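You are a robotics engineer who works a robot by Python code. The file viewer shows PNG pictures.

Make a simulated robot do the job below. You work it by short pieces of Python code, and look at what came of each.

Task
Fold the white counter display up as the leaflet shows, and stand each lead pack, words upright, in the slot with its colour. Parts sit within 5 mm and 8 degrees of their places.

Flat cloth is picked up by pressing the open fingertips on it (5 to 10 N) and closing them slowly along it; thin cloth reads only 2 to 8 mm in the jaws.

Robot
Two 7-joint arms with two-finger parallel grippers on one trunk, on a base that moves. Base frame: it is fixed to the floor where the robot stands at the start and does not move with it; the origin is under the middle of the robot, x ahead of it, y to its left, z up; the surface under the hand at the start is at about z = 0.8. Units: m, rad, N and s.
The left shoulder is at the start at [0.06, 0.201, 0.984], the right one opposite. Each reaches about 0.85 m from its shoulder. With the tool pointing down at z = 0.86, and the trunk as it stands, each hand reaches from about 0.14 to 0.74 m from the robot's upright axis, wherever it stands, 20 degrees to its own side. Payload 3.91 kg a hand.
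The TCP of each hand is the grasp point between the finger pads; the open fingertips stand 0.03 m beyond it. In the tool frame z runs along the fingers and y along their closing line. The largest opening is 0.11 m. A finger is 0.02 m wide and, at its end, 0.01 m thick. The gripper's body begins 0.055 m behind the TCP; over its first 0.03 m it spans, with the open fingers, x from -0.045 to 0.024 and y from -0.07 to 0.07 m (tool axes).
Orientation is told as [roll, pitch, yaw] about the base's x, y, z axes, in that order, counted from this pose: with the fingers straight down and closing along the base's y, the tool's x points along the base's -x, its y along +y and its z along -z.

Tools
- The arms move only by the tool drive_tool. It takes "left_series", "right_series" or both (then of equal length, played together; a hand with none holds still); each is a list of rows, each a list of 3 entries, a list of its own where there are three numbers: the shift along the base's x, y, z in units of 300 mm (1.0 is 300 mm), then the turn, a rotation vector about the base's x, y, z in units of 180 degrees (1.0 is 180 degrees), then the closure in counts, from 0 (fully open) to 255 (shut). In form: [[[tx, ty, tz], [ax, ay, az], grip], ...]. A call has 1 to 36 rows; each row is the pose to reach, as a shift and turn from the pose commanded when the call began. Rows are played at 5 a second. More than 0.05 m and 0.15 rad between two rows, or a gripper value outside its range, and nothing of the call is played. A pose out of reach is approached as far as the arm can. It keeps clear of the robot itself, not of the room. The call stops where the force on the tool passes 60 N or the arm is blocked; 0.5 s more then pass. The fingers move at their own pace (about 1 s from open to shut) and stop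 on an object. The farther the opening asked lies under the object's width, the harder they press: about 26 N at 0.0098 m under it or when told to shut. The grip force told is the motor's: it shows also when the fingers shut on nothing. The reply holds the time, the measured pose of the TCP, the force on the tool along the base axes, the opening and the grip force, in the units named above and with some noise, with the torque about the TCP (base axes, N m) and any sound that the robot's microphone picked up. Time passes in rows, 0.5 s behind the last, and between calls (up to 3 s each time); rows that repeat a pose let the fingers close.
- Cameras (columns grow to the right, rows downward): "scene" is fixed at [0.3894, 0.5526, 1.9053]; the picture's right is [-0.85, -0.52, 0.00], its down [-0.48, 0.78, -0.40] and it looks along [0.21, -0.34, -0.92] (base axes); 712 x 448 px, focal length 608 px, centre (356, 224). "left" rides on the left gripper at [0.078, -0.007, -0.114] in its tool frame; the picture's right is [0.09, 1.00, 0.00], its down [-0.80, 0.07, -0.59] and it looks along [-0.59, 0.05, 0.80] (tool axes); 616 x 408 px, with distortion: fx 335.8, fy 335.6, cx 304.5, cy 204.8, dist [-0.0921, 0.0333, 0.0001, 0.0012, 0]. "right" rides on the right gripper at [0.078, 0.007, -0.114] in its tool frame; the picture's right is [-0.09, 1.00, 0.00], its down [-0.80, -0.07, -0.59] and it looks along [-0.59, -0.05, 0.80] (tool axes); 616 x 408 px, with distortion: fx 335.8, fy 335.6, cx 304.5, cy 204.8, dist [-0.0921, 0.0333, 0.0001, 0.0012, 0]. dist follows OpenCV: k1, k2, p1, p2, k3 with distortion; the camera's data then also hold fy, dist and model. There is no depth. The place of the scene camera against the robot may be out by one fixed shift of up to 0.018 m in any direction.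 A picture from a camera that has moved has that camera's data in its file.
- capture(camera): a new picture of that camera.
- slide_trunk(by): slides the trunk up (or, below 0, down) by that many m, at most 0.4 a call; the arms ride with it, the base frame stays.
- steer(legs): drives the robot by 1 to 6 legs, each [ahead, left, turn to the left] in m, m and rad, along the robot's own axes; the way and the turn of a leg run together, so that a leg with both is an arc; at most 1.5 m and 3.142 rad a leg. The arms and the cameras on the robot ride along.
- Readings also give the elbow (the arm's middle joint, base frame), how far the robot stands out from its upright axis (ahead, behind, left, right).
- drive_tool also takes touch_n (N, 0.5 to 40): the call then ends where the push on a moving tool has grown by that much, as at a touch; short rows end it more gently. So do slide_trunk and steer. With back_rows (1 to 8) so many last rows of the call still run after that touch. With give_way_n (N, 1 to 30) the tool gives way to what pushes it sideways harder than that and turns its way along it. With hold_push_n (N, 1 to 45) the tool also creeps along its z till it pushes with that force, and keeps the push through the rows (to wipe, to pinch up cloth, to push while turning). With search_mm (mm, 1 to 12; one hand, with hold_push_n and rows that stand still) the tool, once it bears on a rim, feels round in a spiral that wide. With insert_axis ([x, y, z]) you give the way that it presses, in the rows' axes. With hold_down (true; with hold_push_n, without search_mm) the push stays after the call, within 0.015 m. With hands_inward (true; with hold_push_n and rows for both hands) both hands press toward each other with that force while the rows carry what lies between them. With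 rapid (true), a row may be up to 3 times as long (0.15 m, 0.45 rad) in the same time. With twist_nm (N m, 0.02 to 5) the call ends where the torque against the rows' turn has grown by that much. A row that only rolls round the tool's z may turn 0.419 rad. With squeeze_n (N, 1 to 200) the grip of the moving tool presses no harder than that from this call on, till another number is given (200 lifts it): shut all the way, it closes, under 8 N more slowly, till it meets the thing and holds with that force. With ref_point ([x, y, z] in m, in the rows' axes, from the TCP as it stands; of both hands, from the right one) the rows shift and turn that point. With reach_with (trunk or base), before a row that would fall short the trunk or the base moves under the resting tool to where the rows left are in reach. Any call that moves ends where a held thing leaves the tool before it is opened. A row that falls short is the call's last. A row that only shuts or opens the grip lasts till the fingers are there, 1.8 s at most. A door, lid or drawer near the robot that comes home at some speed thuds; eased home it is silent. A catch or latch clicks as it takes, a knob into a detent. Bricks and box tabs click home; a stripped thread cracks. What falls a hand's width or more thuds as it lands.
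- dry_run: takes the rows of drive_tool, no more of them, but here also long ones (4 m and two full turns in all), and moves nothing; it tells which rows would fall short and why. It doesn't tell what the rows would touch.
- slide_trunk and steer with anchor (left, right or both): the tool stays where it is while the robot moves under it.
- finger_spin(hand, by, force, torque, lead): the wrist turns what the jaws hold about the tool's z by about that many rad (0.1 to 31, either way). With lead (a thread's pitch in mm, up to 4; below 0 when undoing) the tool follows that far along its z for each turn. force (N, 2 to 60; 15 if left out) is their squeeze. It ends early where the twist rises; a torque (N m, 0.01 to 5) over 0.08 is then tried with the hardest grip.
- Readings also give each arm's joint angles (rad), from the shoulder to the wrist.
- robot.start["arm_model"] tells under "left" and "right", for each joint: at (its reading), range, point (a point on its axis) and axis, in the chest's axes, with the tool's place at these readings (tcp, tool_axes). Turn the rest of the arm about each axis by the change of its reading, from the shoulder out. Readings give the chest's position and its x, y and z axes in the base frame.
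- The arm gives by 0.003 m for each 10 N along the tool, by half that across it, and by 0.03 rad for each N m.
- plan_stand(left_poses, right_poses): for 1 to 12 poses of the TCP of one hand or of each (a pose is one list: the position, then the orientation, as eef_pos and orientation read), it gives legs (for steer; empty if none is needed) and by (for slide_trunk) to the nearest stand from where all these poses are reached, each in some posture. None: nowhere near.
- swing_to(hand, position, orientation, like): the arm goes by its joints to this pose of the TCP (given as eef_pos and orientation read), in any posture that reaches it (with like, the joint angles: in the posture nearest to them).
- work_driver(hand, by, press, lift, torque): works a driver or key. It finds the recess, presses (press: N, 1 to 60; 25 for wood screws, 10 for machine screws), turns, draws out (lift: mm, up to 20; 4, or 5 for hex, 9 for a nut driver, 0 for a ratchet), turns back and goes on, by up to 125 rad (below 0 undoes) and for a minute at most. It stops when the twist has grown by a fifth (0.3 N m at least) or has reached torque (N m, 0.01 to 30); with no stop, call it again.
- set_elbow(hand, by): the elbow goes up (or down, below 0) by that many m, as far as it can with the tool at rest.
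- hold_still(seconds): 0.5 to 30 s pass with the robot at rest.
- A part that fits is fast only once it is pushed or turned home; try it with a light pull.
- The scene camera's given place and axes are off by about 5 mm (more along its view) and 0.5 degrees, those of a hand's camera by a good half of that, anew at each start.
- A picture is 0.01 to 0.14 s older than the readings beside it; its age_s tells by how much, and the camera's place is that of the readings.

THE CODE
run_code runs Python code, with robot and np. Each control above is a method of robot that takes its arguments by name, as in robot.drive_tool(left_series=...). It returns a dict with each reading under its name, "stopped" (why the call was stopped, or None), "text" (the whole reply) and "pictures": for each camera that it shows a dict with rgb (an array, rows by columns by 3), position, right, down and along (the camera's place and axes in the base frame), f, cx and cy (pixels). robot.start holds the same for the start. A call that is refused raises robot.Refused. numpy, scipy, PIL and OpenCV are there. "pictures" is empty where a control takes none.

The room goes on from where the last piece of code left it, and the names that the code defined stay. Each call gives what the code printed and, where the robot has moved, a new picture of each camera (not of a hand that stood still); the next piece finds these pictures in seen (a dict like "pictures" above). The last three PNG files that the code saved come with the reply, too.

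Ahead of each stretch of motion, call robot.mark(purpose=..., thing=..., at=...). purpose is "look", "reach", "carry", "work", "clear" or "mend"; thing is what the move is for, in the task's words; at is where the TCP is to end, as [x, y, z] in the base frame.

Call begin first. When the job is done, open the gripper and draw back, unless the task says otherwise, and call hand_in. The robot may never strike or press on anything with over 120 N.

Request:
begin()

```text
The code runs in /workdir/runs/start0.
time_s: 0.0
left_eef_pos: [0.3679, 0.2537, 1.1344]
left_orientation: [0.001, 0.003, 0.0]
left_contact_force: [-0.3, 0.6, -0.3]
left_torque: [0.0, 0.0, -0.02]
left_opening: 0.1103
left_grasp_force: 0.0
left_joint angles: [-0.157, 0.01, 0.082, 1.517, -0.344, 1.693, 0.211]
left_elbow: [0.0642, 0.3169, 1.3015]
right_eef_pos: [0.3667, -0.0887, 1.1044]
right_orientation: [-0.001, 0.001, -0.002]
right_contact_force: [-0.2, 0.4, 0.3]
right_torque: [0.0, -0.01, -0.02]
right_opening: 0.1101
right_grasp_force: 0.0
right_joint angles: [-0.517, 0.208, 0.12, 1.573, -0.304, 1.578, 0.668]
right_elbow: [0.1214, -0.2812, 1.3085]
trunk travel left (down, up): [-0.428, 0.162]
robot x, y, heading: [-0.0017, -0.0003, 0.004]
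stands out: [0.419, 0.287, 0.386, 0.358]
chest position: [0.0005, 0.0003, 0.9837]
chest axes: [[1.0, 0.0, -0.0012], [0.0, 1.0, -0.0003], [0.0012, 0.0003, 1.0]]
at 0 s; pictures: scene, right, left
```

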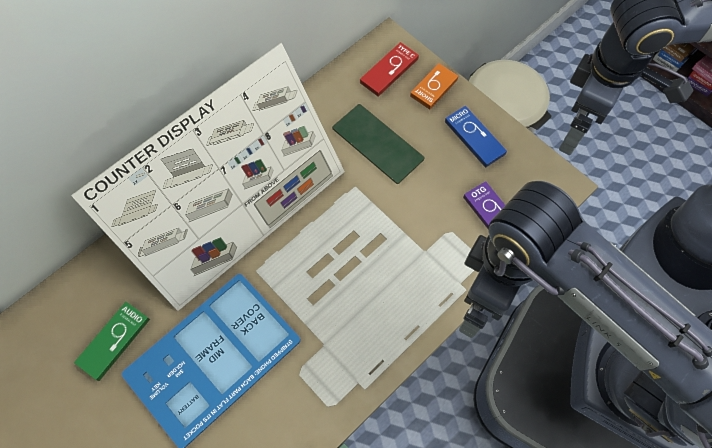

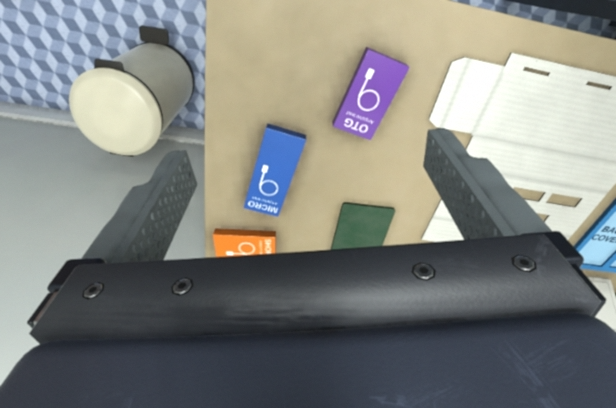

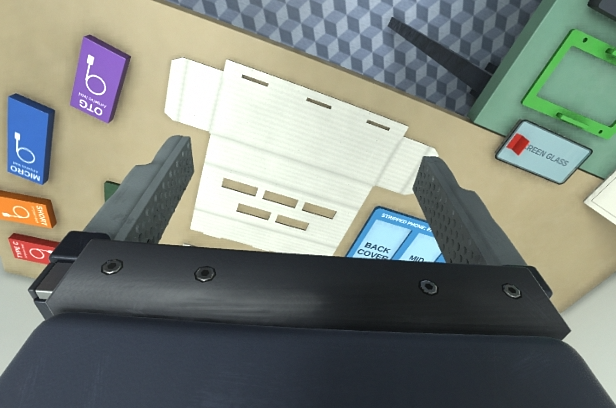

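```python
from PIL import Image
import cv2, os
print(robot.start.keys())
for k,p in robot.start['pictures'].items():
    print(k, {a:(b if a!='rgb' else b.shape) for a,b in p.items()})
print(robot.start['arm_model'])
print([m for m in dir(robot) if not m.startswith('_')])
S0=robot.start['pictures']
im=S0['scene']['rgb']
def crop(im,x0,y0,x1,y1,s,name):
    c=cv2.resize(np.ascontiguousarray(im[y0:y1,x0:x1]),None,fx=s,fy=s,interpolation=cv2.INTER_CUBIC)
    Image.fromarray(c).save(name)
crop(im,60,30,360,320,5,'leaf.png')
crop(im,240,170,500,420,5,'blank.png')
crop(S0['left']['rgb'],150,40,450,270,5,'blankL.png')
print(os.listdir('.'))
```

```text
dict_keys(['stopped', 'text', 'time_s', 'left_eef_pos', 'left_orientation', 'left_contact_force', 'left_torque', 'left_opening', 'left_grasp_force', 'left_joint angles', 'left_elbow', 'right_eef_pos', 'right_orientation', 'right_contact_force', 'right_torque', 'right_opening', 'right_grasp_force', 'right_joint angles', 'right_elbow', 'trunk travel left (down, up)', 'robot x, y, heading', 'stands out', 'chest position', 'chest axes', 'pictures', 'arm_model'])
scene {'position': array([0.3894, 0.5526, 1.9053]), 'right': array([-0.8523, -0.523 ,  0.    ]), 'down': array([-0.4797,  0.7818, -0.3984]), 'along': array([ 0.2083, -0.3395, -0.9172]), 'f': 607.9, 'cx': 356.0, 'cy': 224.0, 'age_s': 0.088, 'rgb': (448, 712, 3)}
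right {'position': array([ 0.2883, -0.0826,  1.2172]), 'right': array([8.840e-02, 9.961e-01, 4.000e-04]), 'down': array([ 0.8015, -0.0713,  0.5938]), 'along': array([ 0.5914, -0.0522, -0.8046]), 'f': 335.8, 'cx': 304.5, 'cy': 204.8, 'fy': 335.6, 'dist': array([-0.0921,  0.0333,  0.0001,  0.0012,  0.    ]), 'model': 'radial', 'age_s': 0.026, 'rgb': (408, 616, 3)}
left {'position': array([0.289 , 0.2458, 1.2477]), 'right': array([-8.750e-02,  9.961e-01, -6.000e-04]), 'down': array([0.8021, 0.0707, 0.593 ]), 'along': array([ 0.5907,  0.0514, -0.8053]), 'f': 335.8, 'cx': 304.5, 'cy': 204.8, 'fy': 335.6, 'dist': array([-0.0921,  0.0333,  0.0001,  0.0012,  0.    ]), 'model': 'radial', 'age_s': 0.033, 'rgb': (408, 616, 3)}
{'left': {'at': [-0.15708, 0.01082, 0.08255, 1.51721, -0.34313, 1.69262, 0.21118], 'range': [[-2.25147, 2.25147], [-1.46608, 2.05949], [-2.56563, 2.56563], [0.03491, 2.6529], [-2.86234, 2.86234], [-2.00713, 2.00713], [-3.00197, 3.00197]], 'point': [[0.059, 0.1459, -0.1508], [0.0588, 0.2011, 0.0004], [0.0598, 0.2357, 0.0957], [0.062, 0.3163, 0.3181], [0.1589, 0.2956, 0.3303], [0.3648, 0.2514, 0.3564], [0.3649, 0.2514, 0.2864]], 'axis': [[-0.0011, 0.3426, 0.9395], [0.1569, 0.9279, -0.3382], [-0.0095, -0.341, -0.94], [0.2378, 0.9123, -0.3334], [-0.9704, 0.2081, -0.1226], [0.2096, 0.9778, 0.0006], [-0.0013, -0.0003, 1.0]], 'slides': [False, False, False, False, False, False, False], 'tcp': [0.3651, 0.2515, 0.1514], 'tool_axes': [[-1.0, 0.0, -0.0013], [0.0, 1.0, 0.0003], [0.0013, 0.0003, -1.0]]}, 'right': {'at': [-0.51627, 0.20735, 0.12095, 1.57289, -0.30404, 1.57725, 0.66829], 'range': [[-2.25147, 2.25147], [-1.46608, 2.05949], [-2.56563, 2.56563], [0.03491, 2.6529], [-2.86234, 2.86234], [-2.00713, 2.00713], [-3.00197, 3.00197]], 'point': [[0.059, -0.1465, -0.1509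], [0.0588, -0.2017, 0.0002], [0.0769, -0.2261, 0.097], [0.1189, -0.283, 0.3228], [0.1973, -0.2211, 0.3235], [0.3638, -0.0897, 0.3251], [0.3639, -0.0896, 0.2551]], 'axis': [[0.0011, 0.3432, -0.9393], [-0.494, 0.8168, 0.2979], [0.1779, -0.2404, 0.9542], [-0.5931, 0.7476, 0.2989], [0.7849, 0.6196, 0.0076], [-0.6197, 0.7849, -0.0004], [0.0012, 0.0004, -1.0]], 'slides': [False, False, False, False, False, False, False], 'tcp': [0.3641, -0.0896, 0.1201], 'tool_axes': [[-1.0, 0.0, -0.0012], [0.0, 1.0, 0.0004], [0.0012, 0.0004, -1.0]]}}
['Refused', 'start']
['now.json', '.link', 'leaf.png', '.new', '.mark', 'blank.png', '.shown', 'blankL.png', 'printed.txt', 'pics']
at 0 s; pictures: leaf.png, blank.png, blankL.png
```

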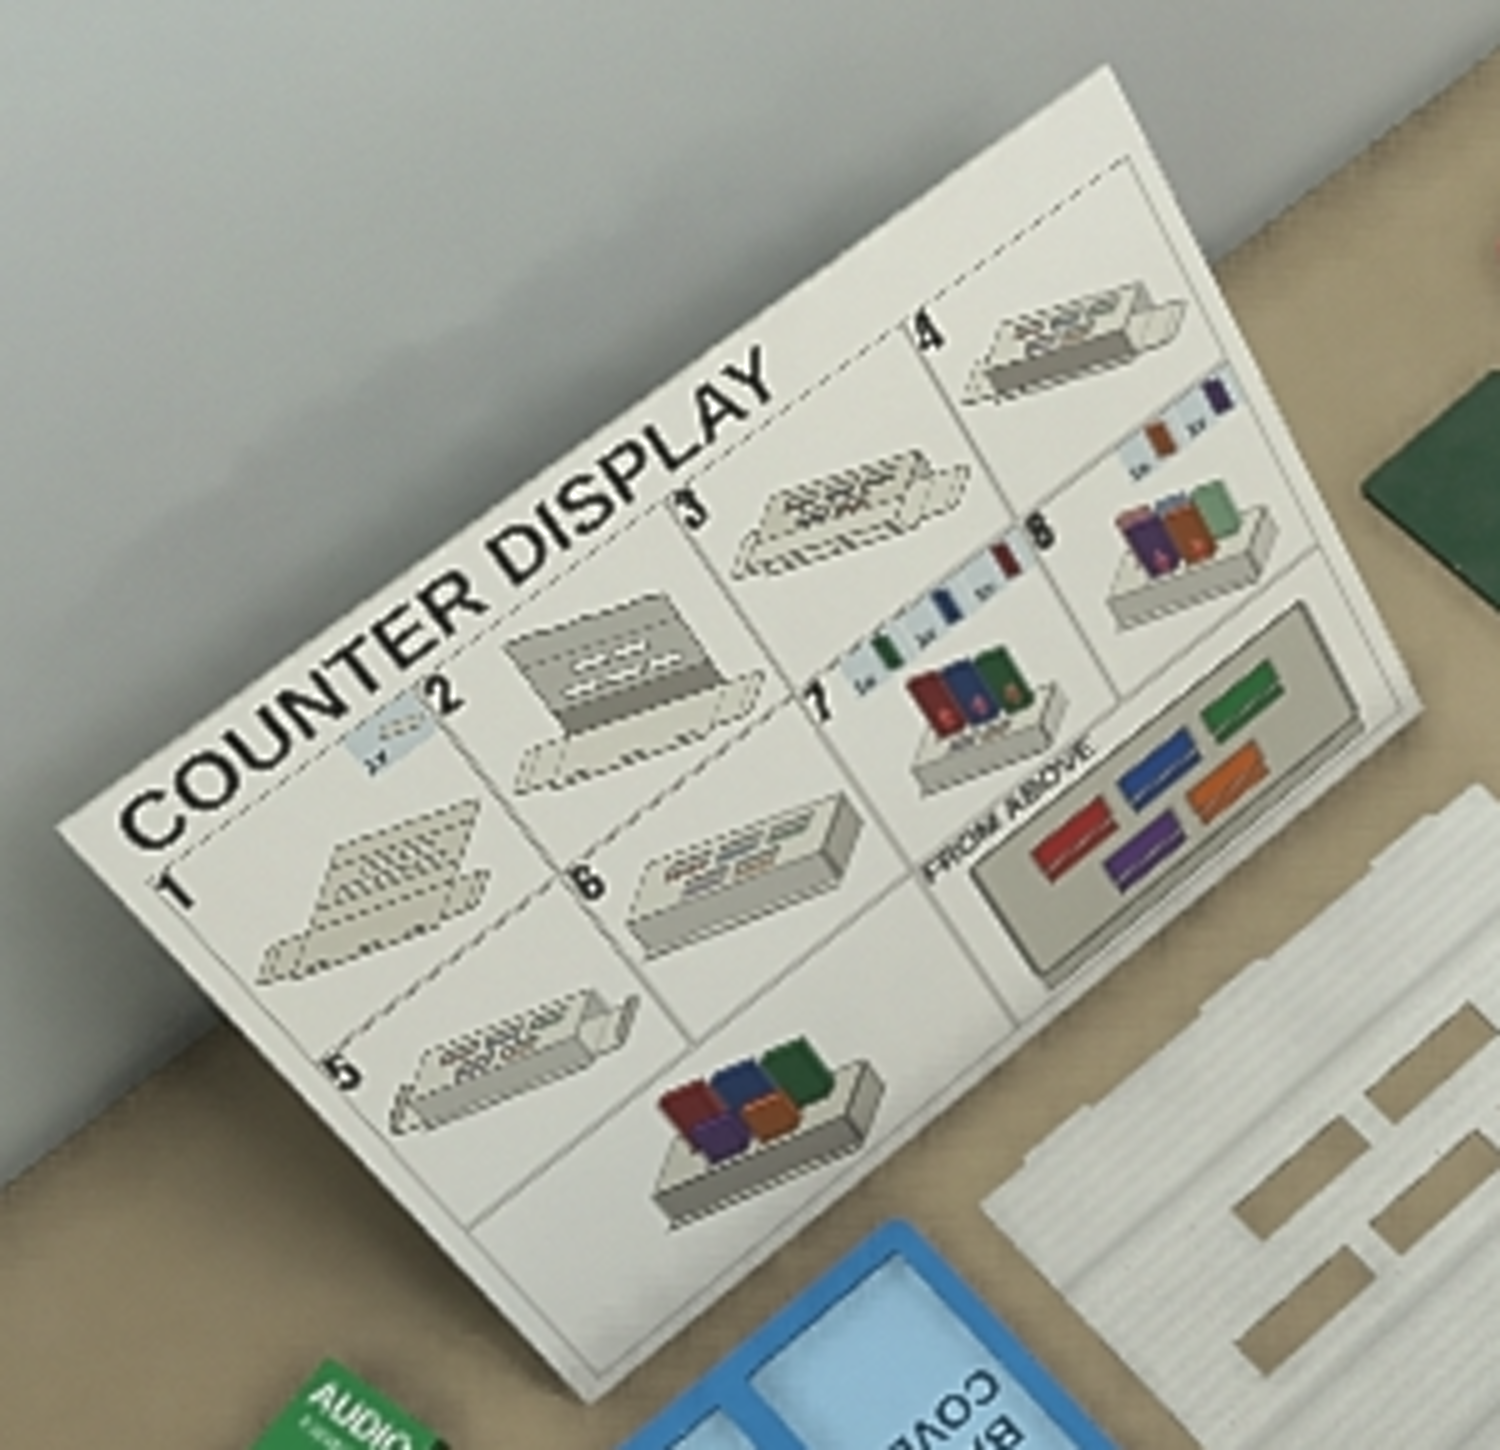

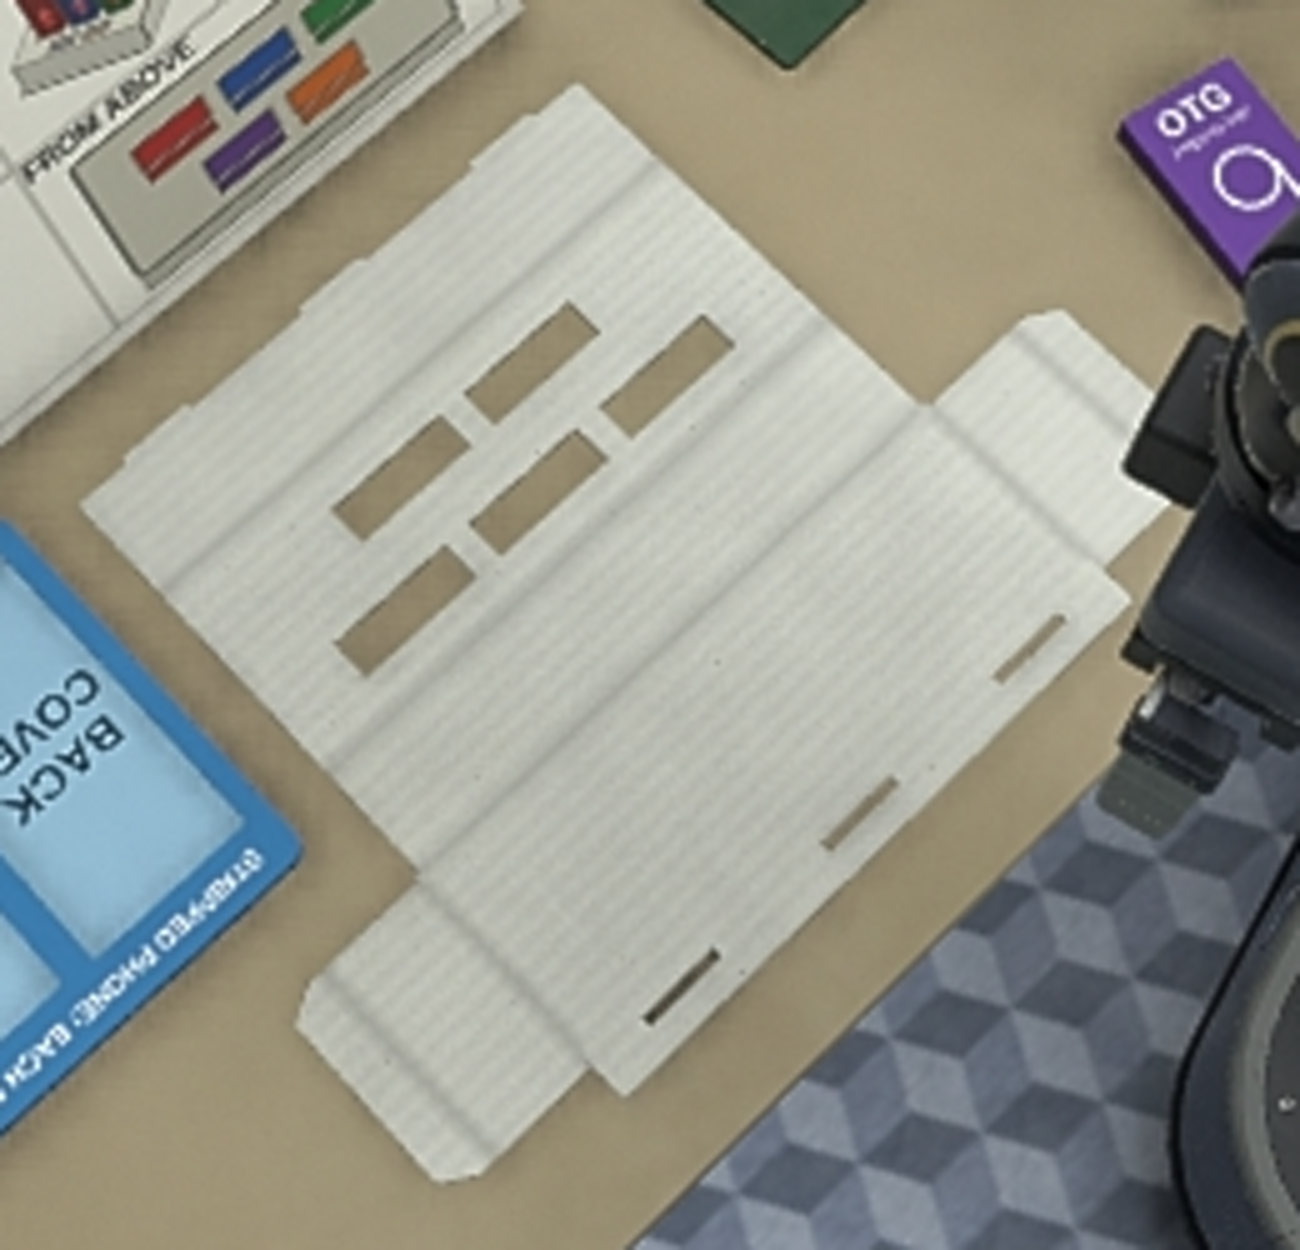

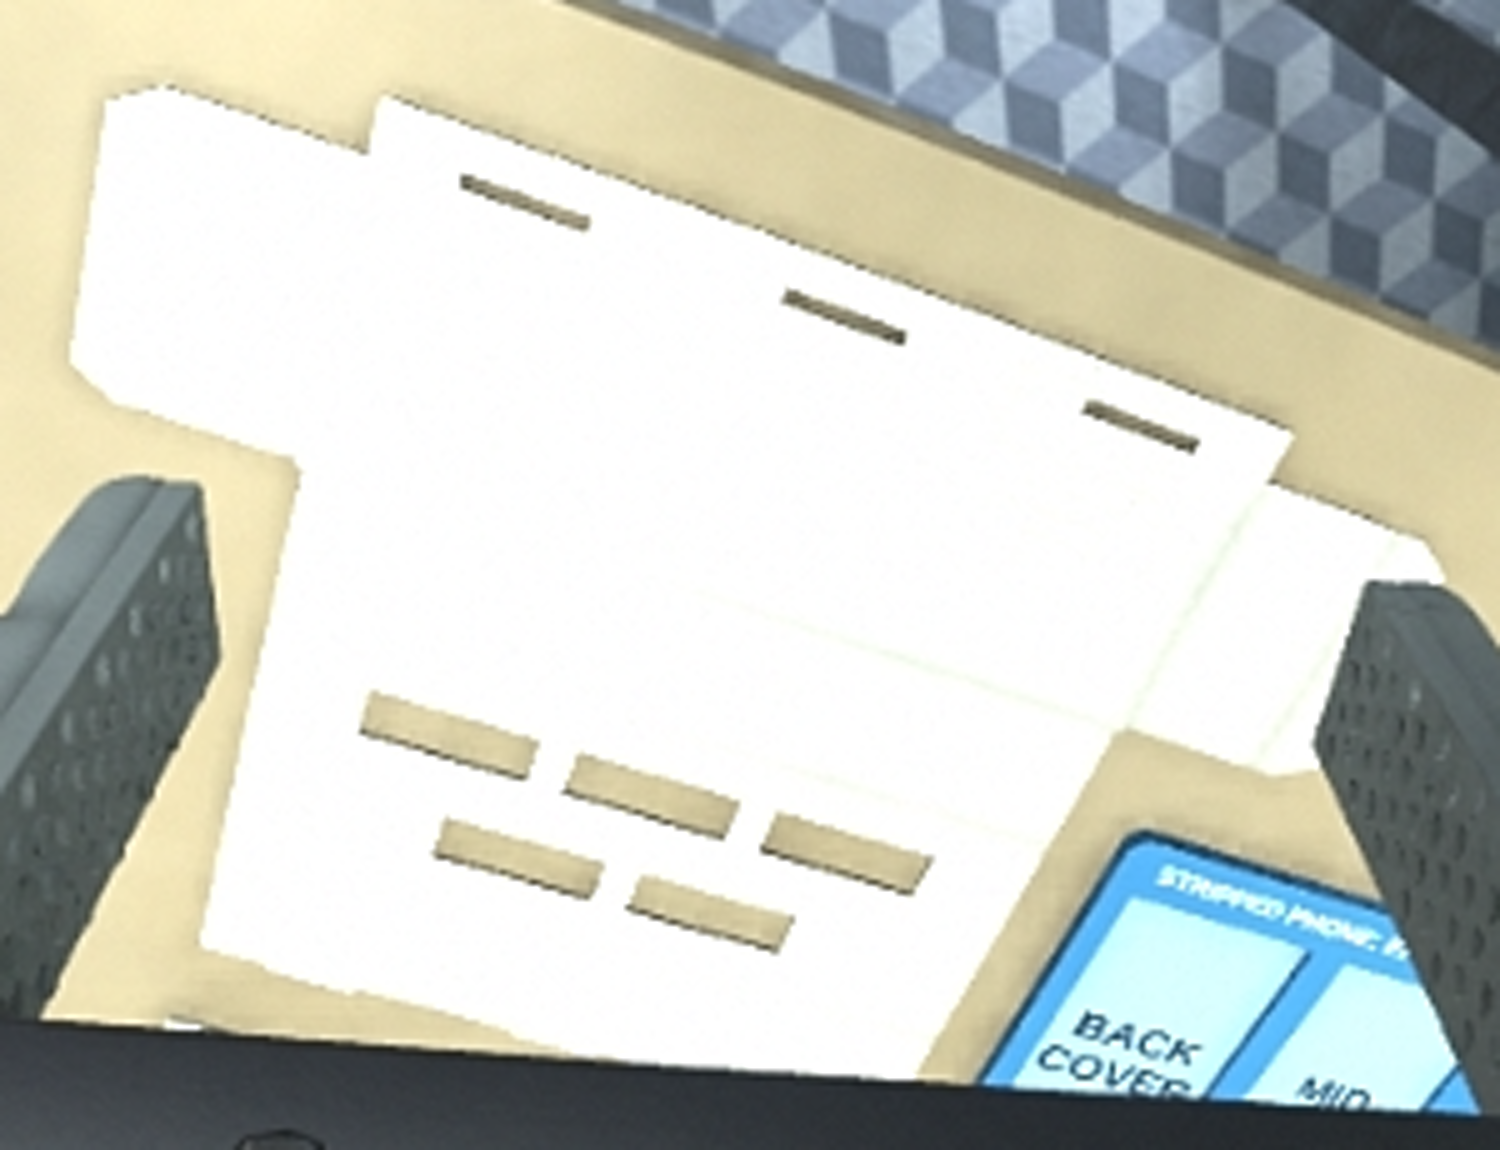

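```python
print(os.listdir('pics'))
def cap(cam,n=1):
    ims=[];
    for i in range(n):
        r=robot.capture(camera=cam); p=r['pictures'][cam]; ims.append(p['rgb'].astype(np.float32))
    p=dict(p); p['rgb']=np.clip(np.mean(ims,0)+0.5,0,255).astype(np.uint8); p['all']=ims
    return p,r
sc,r=cap('scene',8)
print(r['text'])
print([i.mean() for i in sc['all']], np.std(sc['all'],0).mean())
L0,r=cap('left',4); R0,r=cap('right',4)
print([i.mean() for i in L0['all']],[i.mean() for i in R0['all']], r['time_s'])
src=np.float32([[60+57/5,30+826/5],[60+1107/5,30+65/5],[60+1421/5,30+708/5],[60+590/5,30+1401/5]])-0.5
W,H=1680,1188
M=cv2.getPerspectiveTransform(src,np.float32([[0,0],[W,0],[W,H],[0,H]]))
Image.fromarray(cv2.warpPerspective(sc['rgb'],M,(W,H),flags=cv2.INTER_LANCZOS4)).save('leaf.png')
crop(L0['rgb'],150,40,450,270,5,'blankL.png')
crop(R0['rgb'],200,0,616,290,4,'blankR.png')
```

```text
['001_scene.png', '001_right.png', '000_scene.png', '000_left.json', '001_right.json', '000_left.png', '000_scene.json', '000_right.png', '001_left.png', '001_left.json', '001_scene.json', '000_right.json']
taken
[np.float32(128.0596), np.float32(128.06236), np.float32(128.05789), np.float32(128.05972), np.float32(128.06331), np.float32(128.06728), np.float32(128.06136), np.float32(128.06175)] 0.70456594
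Traceback (most recent call last):
  File "code2", line 13, in <module>
    print([i.mean() for i in L0['all']],[i.mean() for i in R0['all']], r['time_s'])
                                                                       ~^^^^^^^^^^
KeyError: 'time_s'
at 0 s; pictures: none, as the robot has not moved
```

```python
print([i.mean() for i in L0['all']],[i.mean() for i in R0['all']])
src=np.float32([[60+57/5,30+826/5],[60+1107/5,30+65/5],[60+1421/5,30+708/5],[60+590/5,30+1401/5]])-0.5
W,H=1680,1188
M=cv2.getPerspectiveTransform(src,np.float32([[0,0],[W,0],[W,H],[0,H]]))
Image.fromarray(cv2.warpPerspective(sc['rgb'],M,(W,H),flags=cv2.INTER_LANCZOS4)).save('leaf.png')
crop(L0['rgb'],150,40,450,270,5,'blankL.png')
crop(R0['rgb'],200,0,616,290,4,'blankR.png')
```

```text
[np.float32(135.16824), np.float32(130.05554), np.float32(144.709), np.float32(135.67549)] [np.float32(146.56949), np.float32(142.28389), np.float32(131.30377), np.float32(141.04153)]
at 0 s; pictures: leaf.png, blankL.png, blankR.png
```

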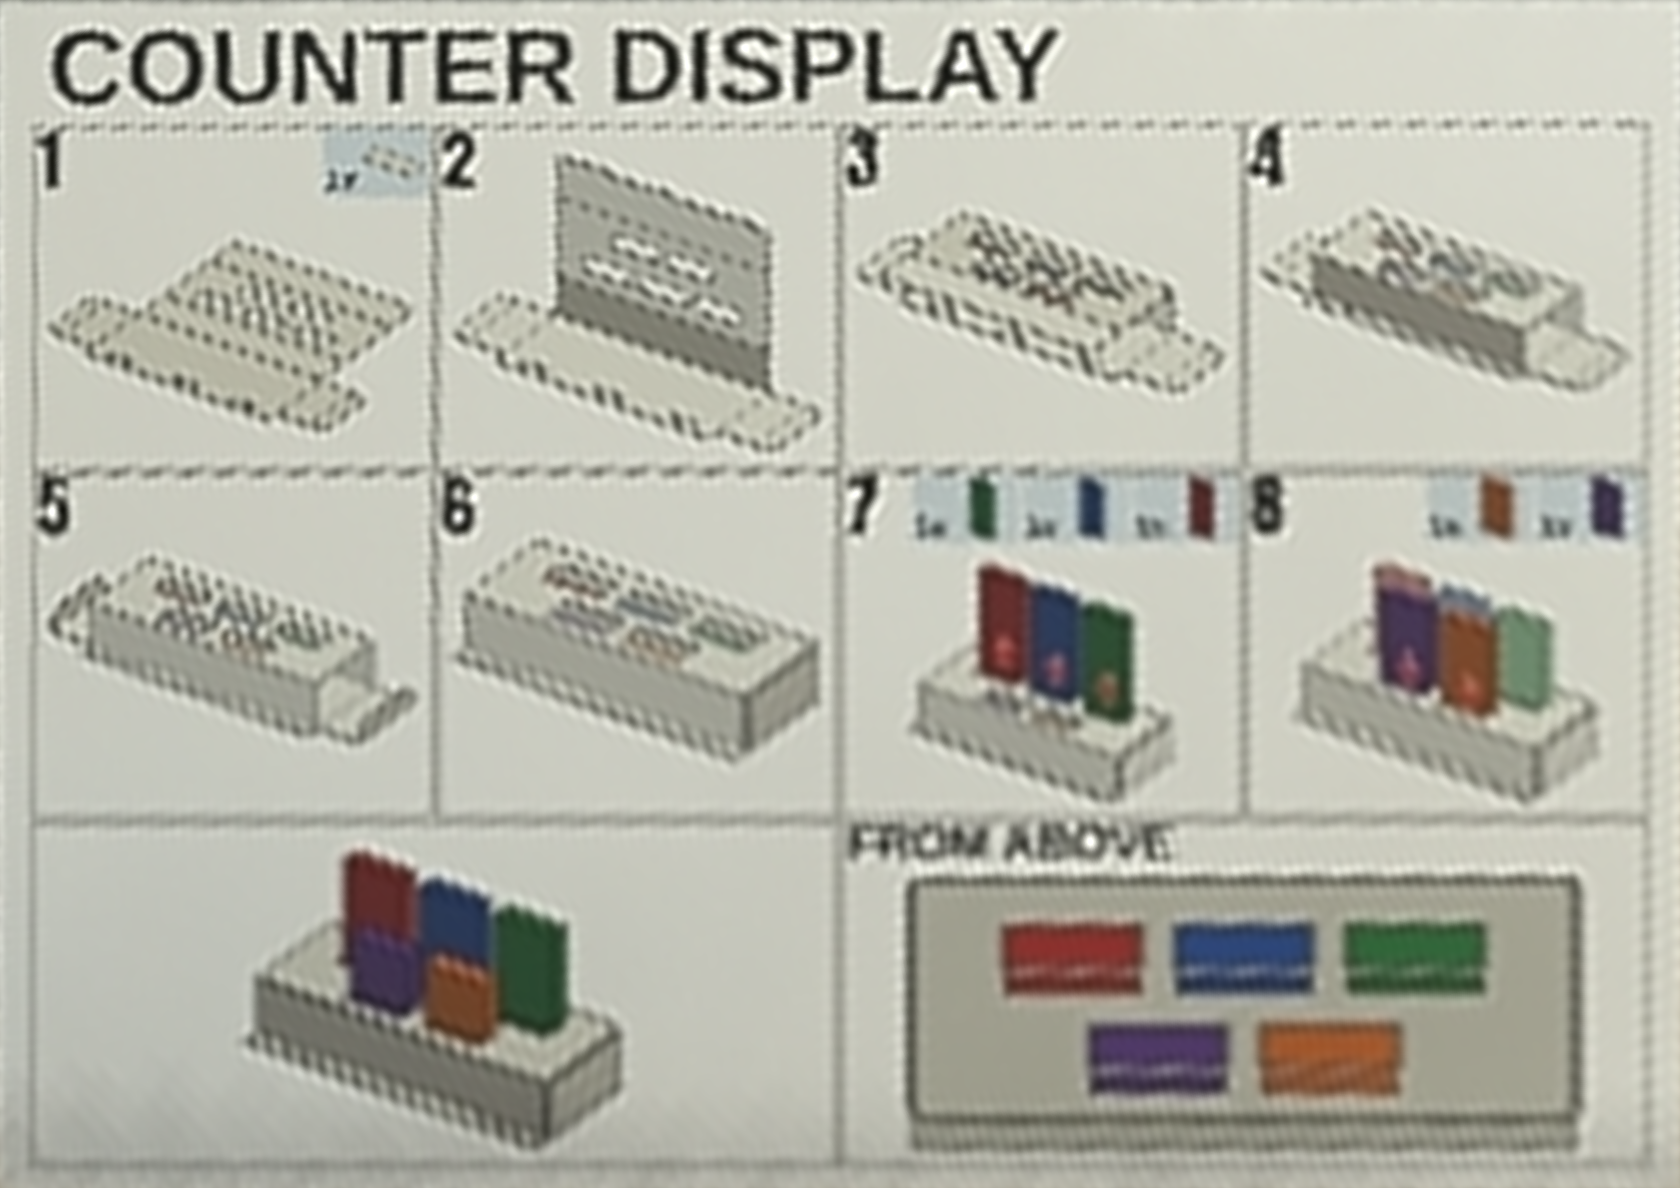

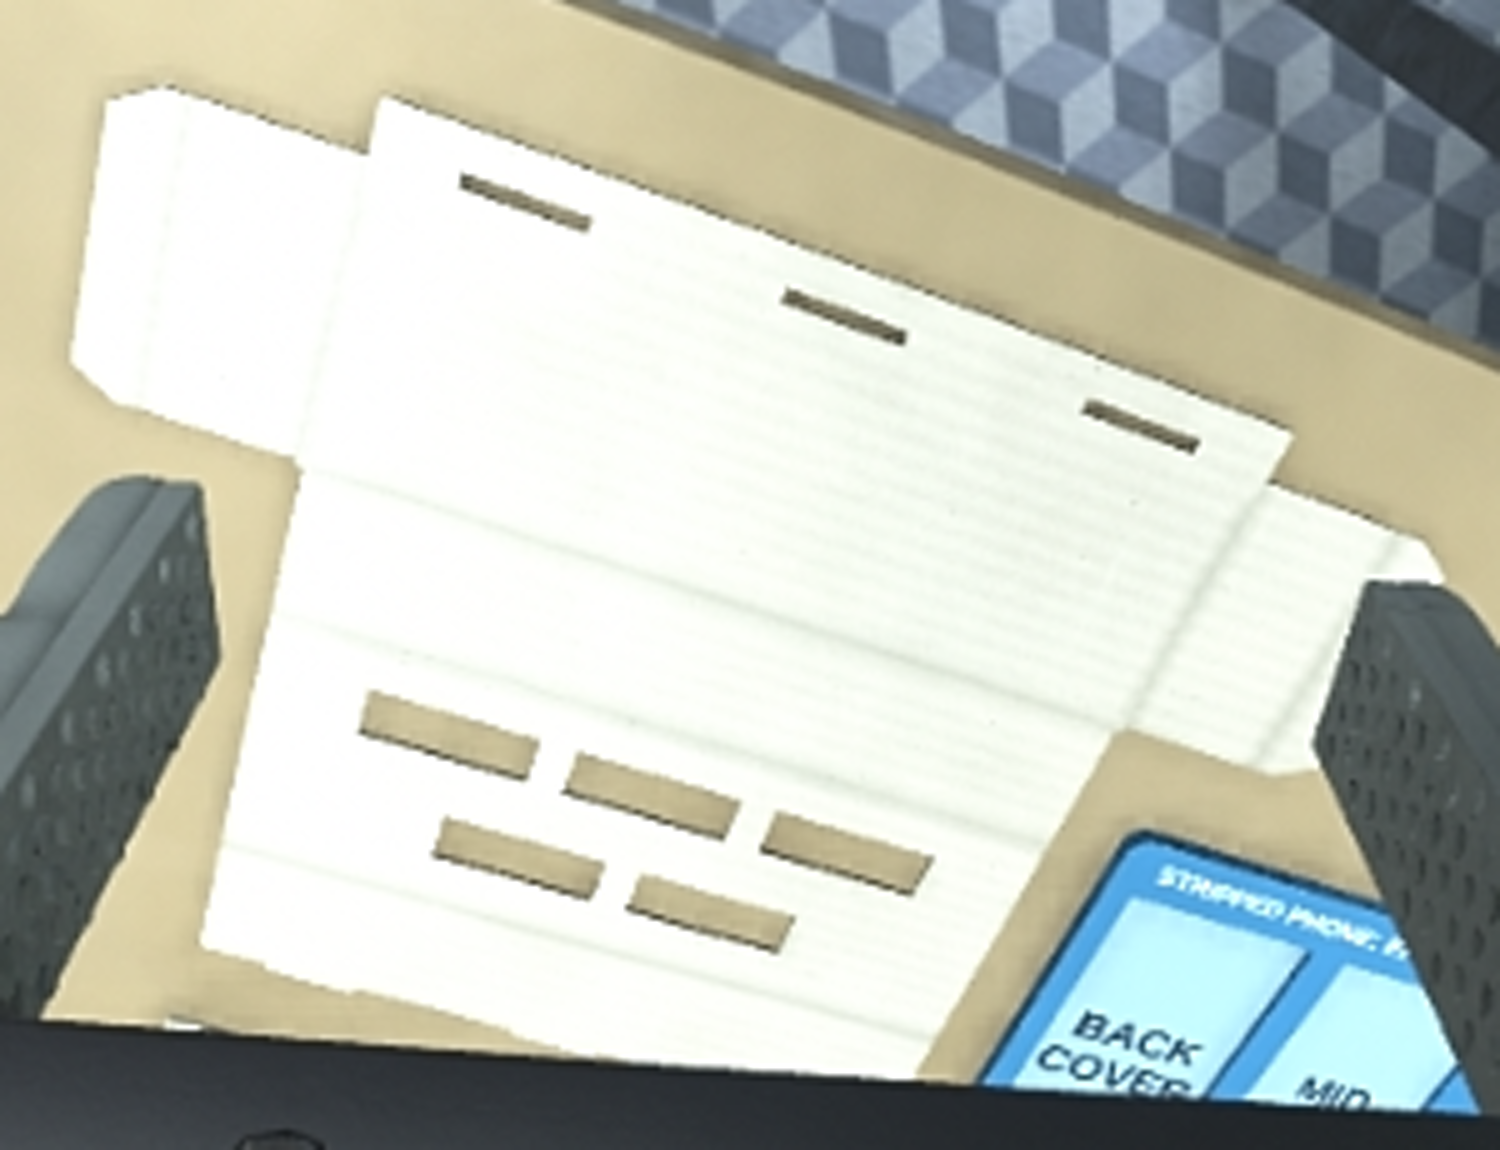

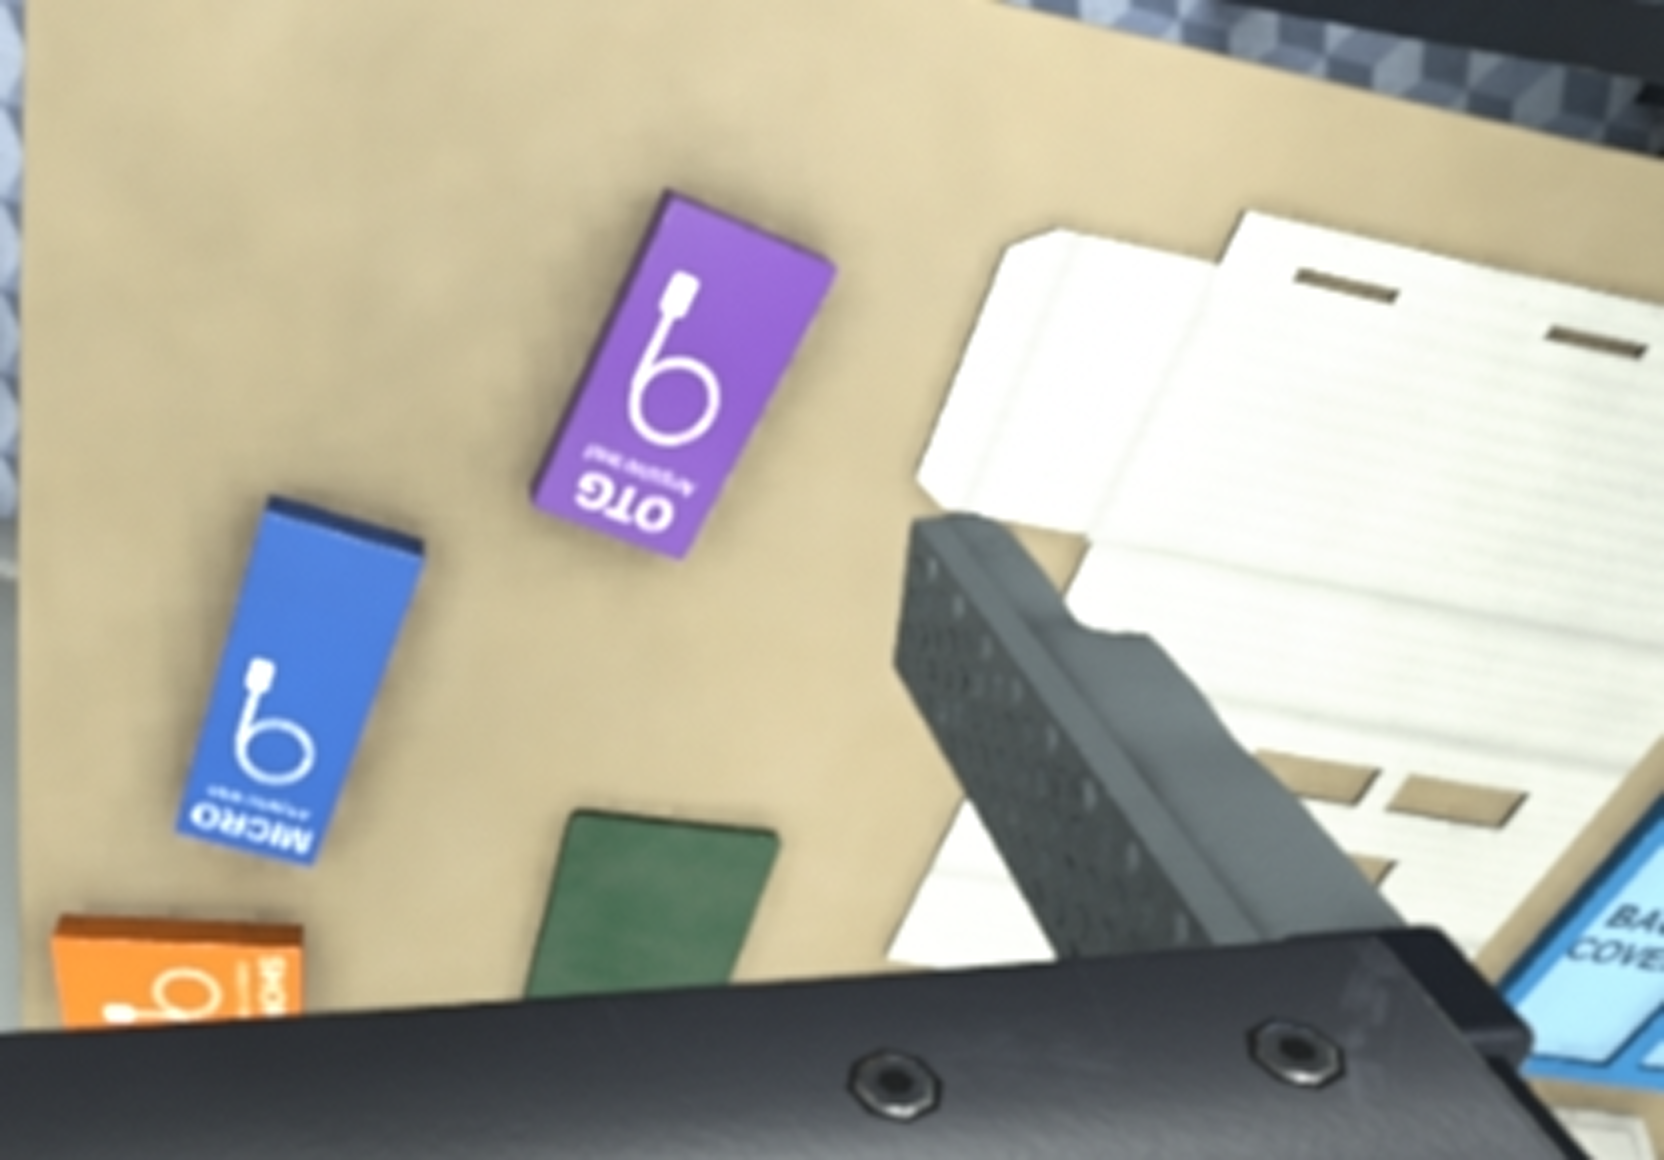

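```python
from scipy.spatial.transform import Rotation as Rot, Slerp
np.set_printoptions(precision=4,suppress=True,linewidth=160)
def camR(p): return np.array([p['right'],p['down'],p['along']],float).T
def Kd(p):
    K=np.array([[p['f'],0,p['cx']],[0,p.get('fy',p['f']),p['cy']],[0,0,1]],float)
    return K,np.array(p.get('dist',np.zeros(5)),float)
def ray(p,uv):
    K,d=Kd(p)
    n=cv2.undistortPointsIter(np.array(uv,float).reshape(-1,1,2),K,d,None,None,(3,50,1e-10)).reshape(-1,2)
    v=np.c_[n,np.ones(len(n))]@camR(p).T
    v/=np.linalg.norm(v,axis=1)[:,None]
    return v[0] if np.ndim(uv)==1 else v
def onz(p,uv,z):
    v=ray(p,uv); o=np.array(p['position'])
    return o+v*((z-o[2])/v[...,2])[...,None]
def proj(p,P):
    K,d=Kd(p); P=np.array(P,float); sh=P.shape[:-1]
    c=(P.reshape(-1,3)-p['position'])@np.linalg.inv(camR(p)).T
    x=c[:,0]/c[:,2]; y=c[:,1]/c[:,2]; r2=x*x+y*y
    g=1+d[0]*r2+d[1]*r2*r2
    xd=x*g+2*d[2]*x*y+d[3]*(r2+2*x*x); yd=y*g+d[2]*(r2+2*y*y)+2*d[3]*x*y
    uv=np.c_[K[0,0]*xd+K[0,2],K[1,1]*yd+K[1,2]]
    uv[c[:,2]<=0.005]=-9999
    return uv.reshape(sh+(2,))
def tri(obs):
    A=np.zeros((3,3));b=np.zeros(3)
    for p,uv in obs:
        v=ray(p,uv);Q=np.eye(3)-np.outer(v,v);A+=Q;b+=Q@p['position']
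    X=np.linalg.solve(A,b)
    return X,[float(np.round(np.linalg.norm(np.cross(X-p['position'],ray(p,uv)))*1000,1)) for p,uv in obs]
l=lambda x,y:(L0,(150+x/5,40+y/5)); rr=lambda x,y:(R0,(200+x/4,y/4)); s=lambda x,y:(sc,(240+x/5,170+y/5))
pts={'baseFR':[l(383,95),rr(1246,210),s(1131,600)],
'tuckR1':[l(105,100),rr(1007,246)],
'tuckR2':[l(70,362),rr(917,478),s(1060,310)],
'hingeR':[l(298,462),rr(1089,537),s(927,404)],
'farR':[l(201,945),rr(888,958),s(579,83)],
'notchR':[l(368,155),rr(1219,265),s(1103,569)]}
for k,o in pts.items():
    print(k,tri(o[:2]), tri(o) if len(o)>2 else '')
for k,o in {'baseFL':[l(1294,433),s(625,1098)],'hingeL':[l(1122,729),s(418,877)]}.items(): print(k,tri(o))
def ortho(p,z,x0,x1,y0,y1,res=0.0005,grid=0.05):
    xs=np.arange(x1,x0,-res); ys=np.arange(y1,y0,-res)
    X,Y=np.meshgrid(xs,ys,indexing='ij')
    uv=proj(p,np.dstack([X,Y,np.full_like(X,z)])).astype(np.float32)-0.5
    im=cv2.remap(p['rgb'],uv[...,0],uv[...,1],cv2.INTER_CUBIC)
    if grid:
        o=im.copy()
        for x in np.arange(np.ceil(x0/grid)*grid,x1,grid):
            r=int(round((x1-x)/res)); cv2.line(o,(0,r),(im.shape[1],r),(255,0,0),1); cv2.putText(o,'%.2f'%x,(2,r-2),0,0.5,(255,0,0),2)
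        for y in np.arange(np.ceil(y0/grid)*grid,y1,grid):
            c=int(round((y1-y)/res)); cv2.line(o,(c,0),(c,im.shape[0]),(255,0,0),1); cv2.putText(o,'%.2f'%y,(c+2,14),0,0.5,(255,0,0),2)
        im=cv2.addWeighted(im,0.5,o,0.5,0)
    return im
def save(im,n): Image.fromarray(im).save(n)
save(ortho(sc,0.8,0.1,0.9,-0.35,0.85,0.0007),'o1.png')
save(ortho(L0,0.8,0.0,0.8,-0.35,1.1,0.0008),'o2.png')
```

```text
baseFR (array([0.393 , 0.1557, 0.8023]), [2.3, 2.3]) (array([0.3919, 0.1543, 0.8058]), [3.2, 2.2, 1.7])
tuckR1 (array([0.3988, 0.0843, 0.8032]), [2.3, 2.3]) 
tuckR2 (array([0.4707, 0.0655, 0.8035]), [1.9, 1.9]) (array([0.4695, 0.0645, 0.8067]), [2.7, 2.1, 2.1])
hingeR (array([0.4964, 0.1276, 0.8033]), [1.9, 1.9]) (array([0.4949, 0.1262, 0.8068]), [2.8, 2.1, 2.1])
farR (array([0.6815, 0.0799, 0.8057]), [1.2, 1.2]) (array([0.681 , 0.0787, 0.8074]), [1.5, 2.1, 2.6])
notchR (array([0.4085, 0.1513, 0.8023]), [2.1, 2.1]) (array([0.4069, 0.1496, 0.8067]), [3.5, 1.9, 2.1])
baseFL (array([0.4605, 0.408 , 0.8096]), [2.0, 2.0])
hingeL (array([0.5642, 0.3805, 0.8078]), [1.2, 1.2])
at 0 s; pictures: o1.png, o2.png
```

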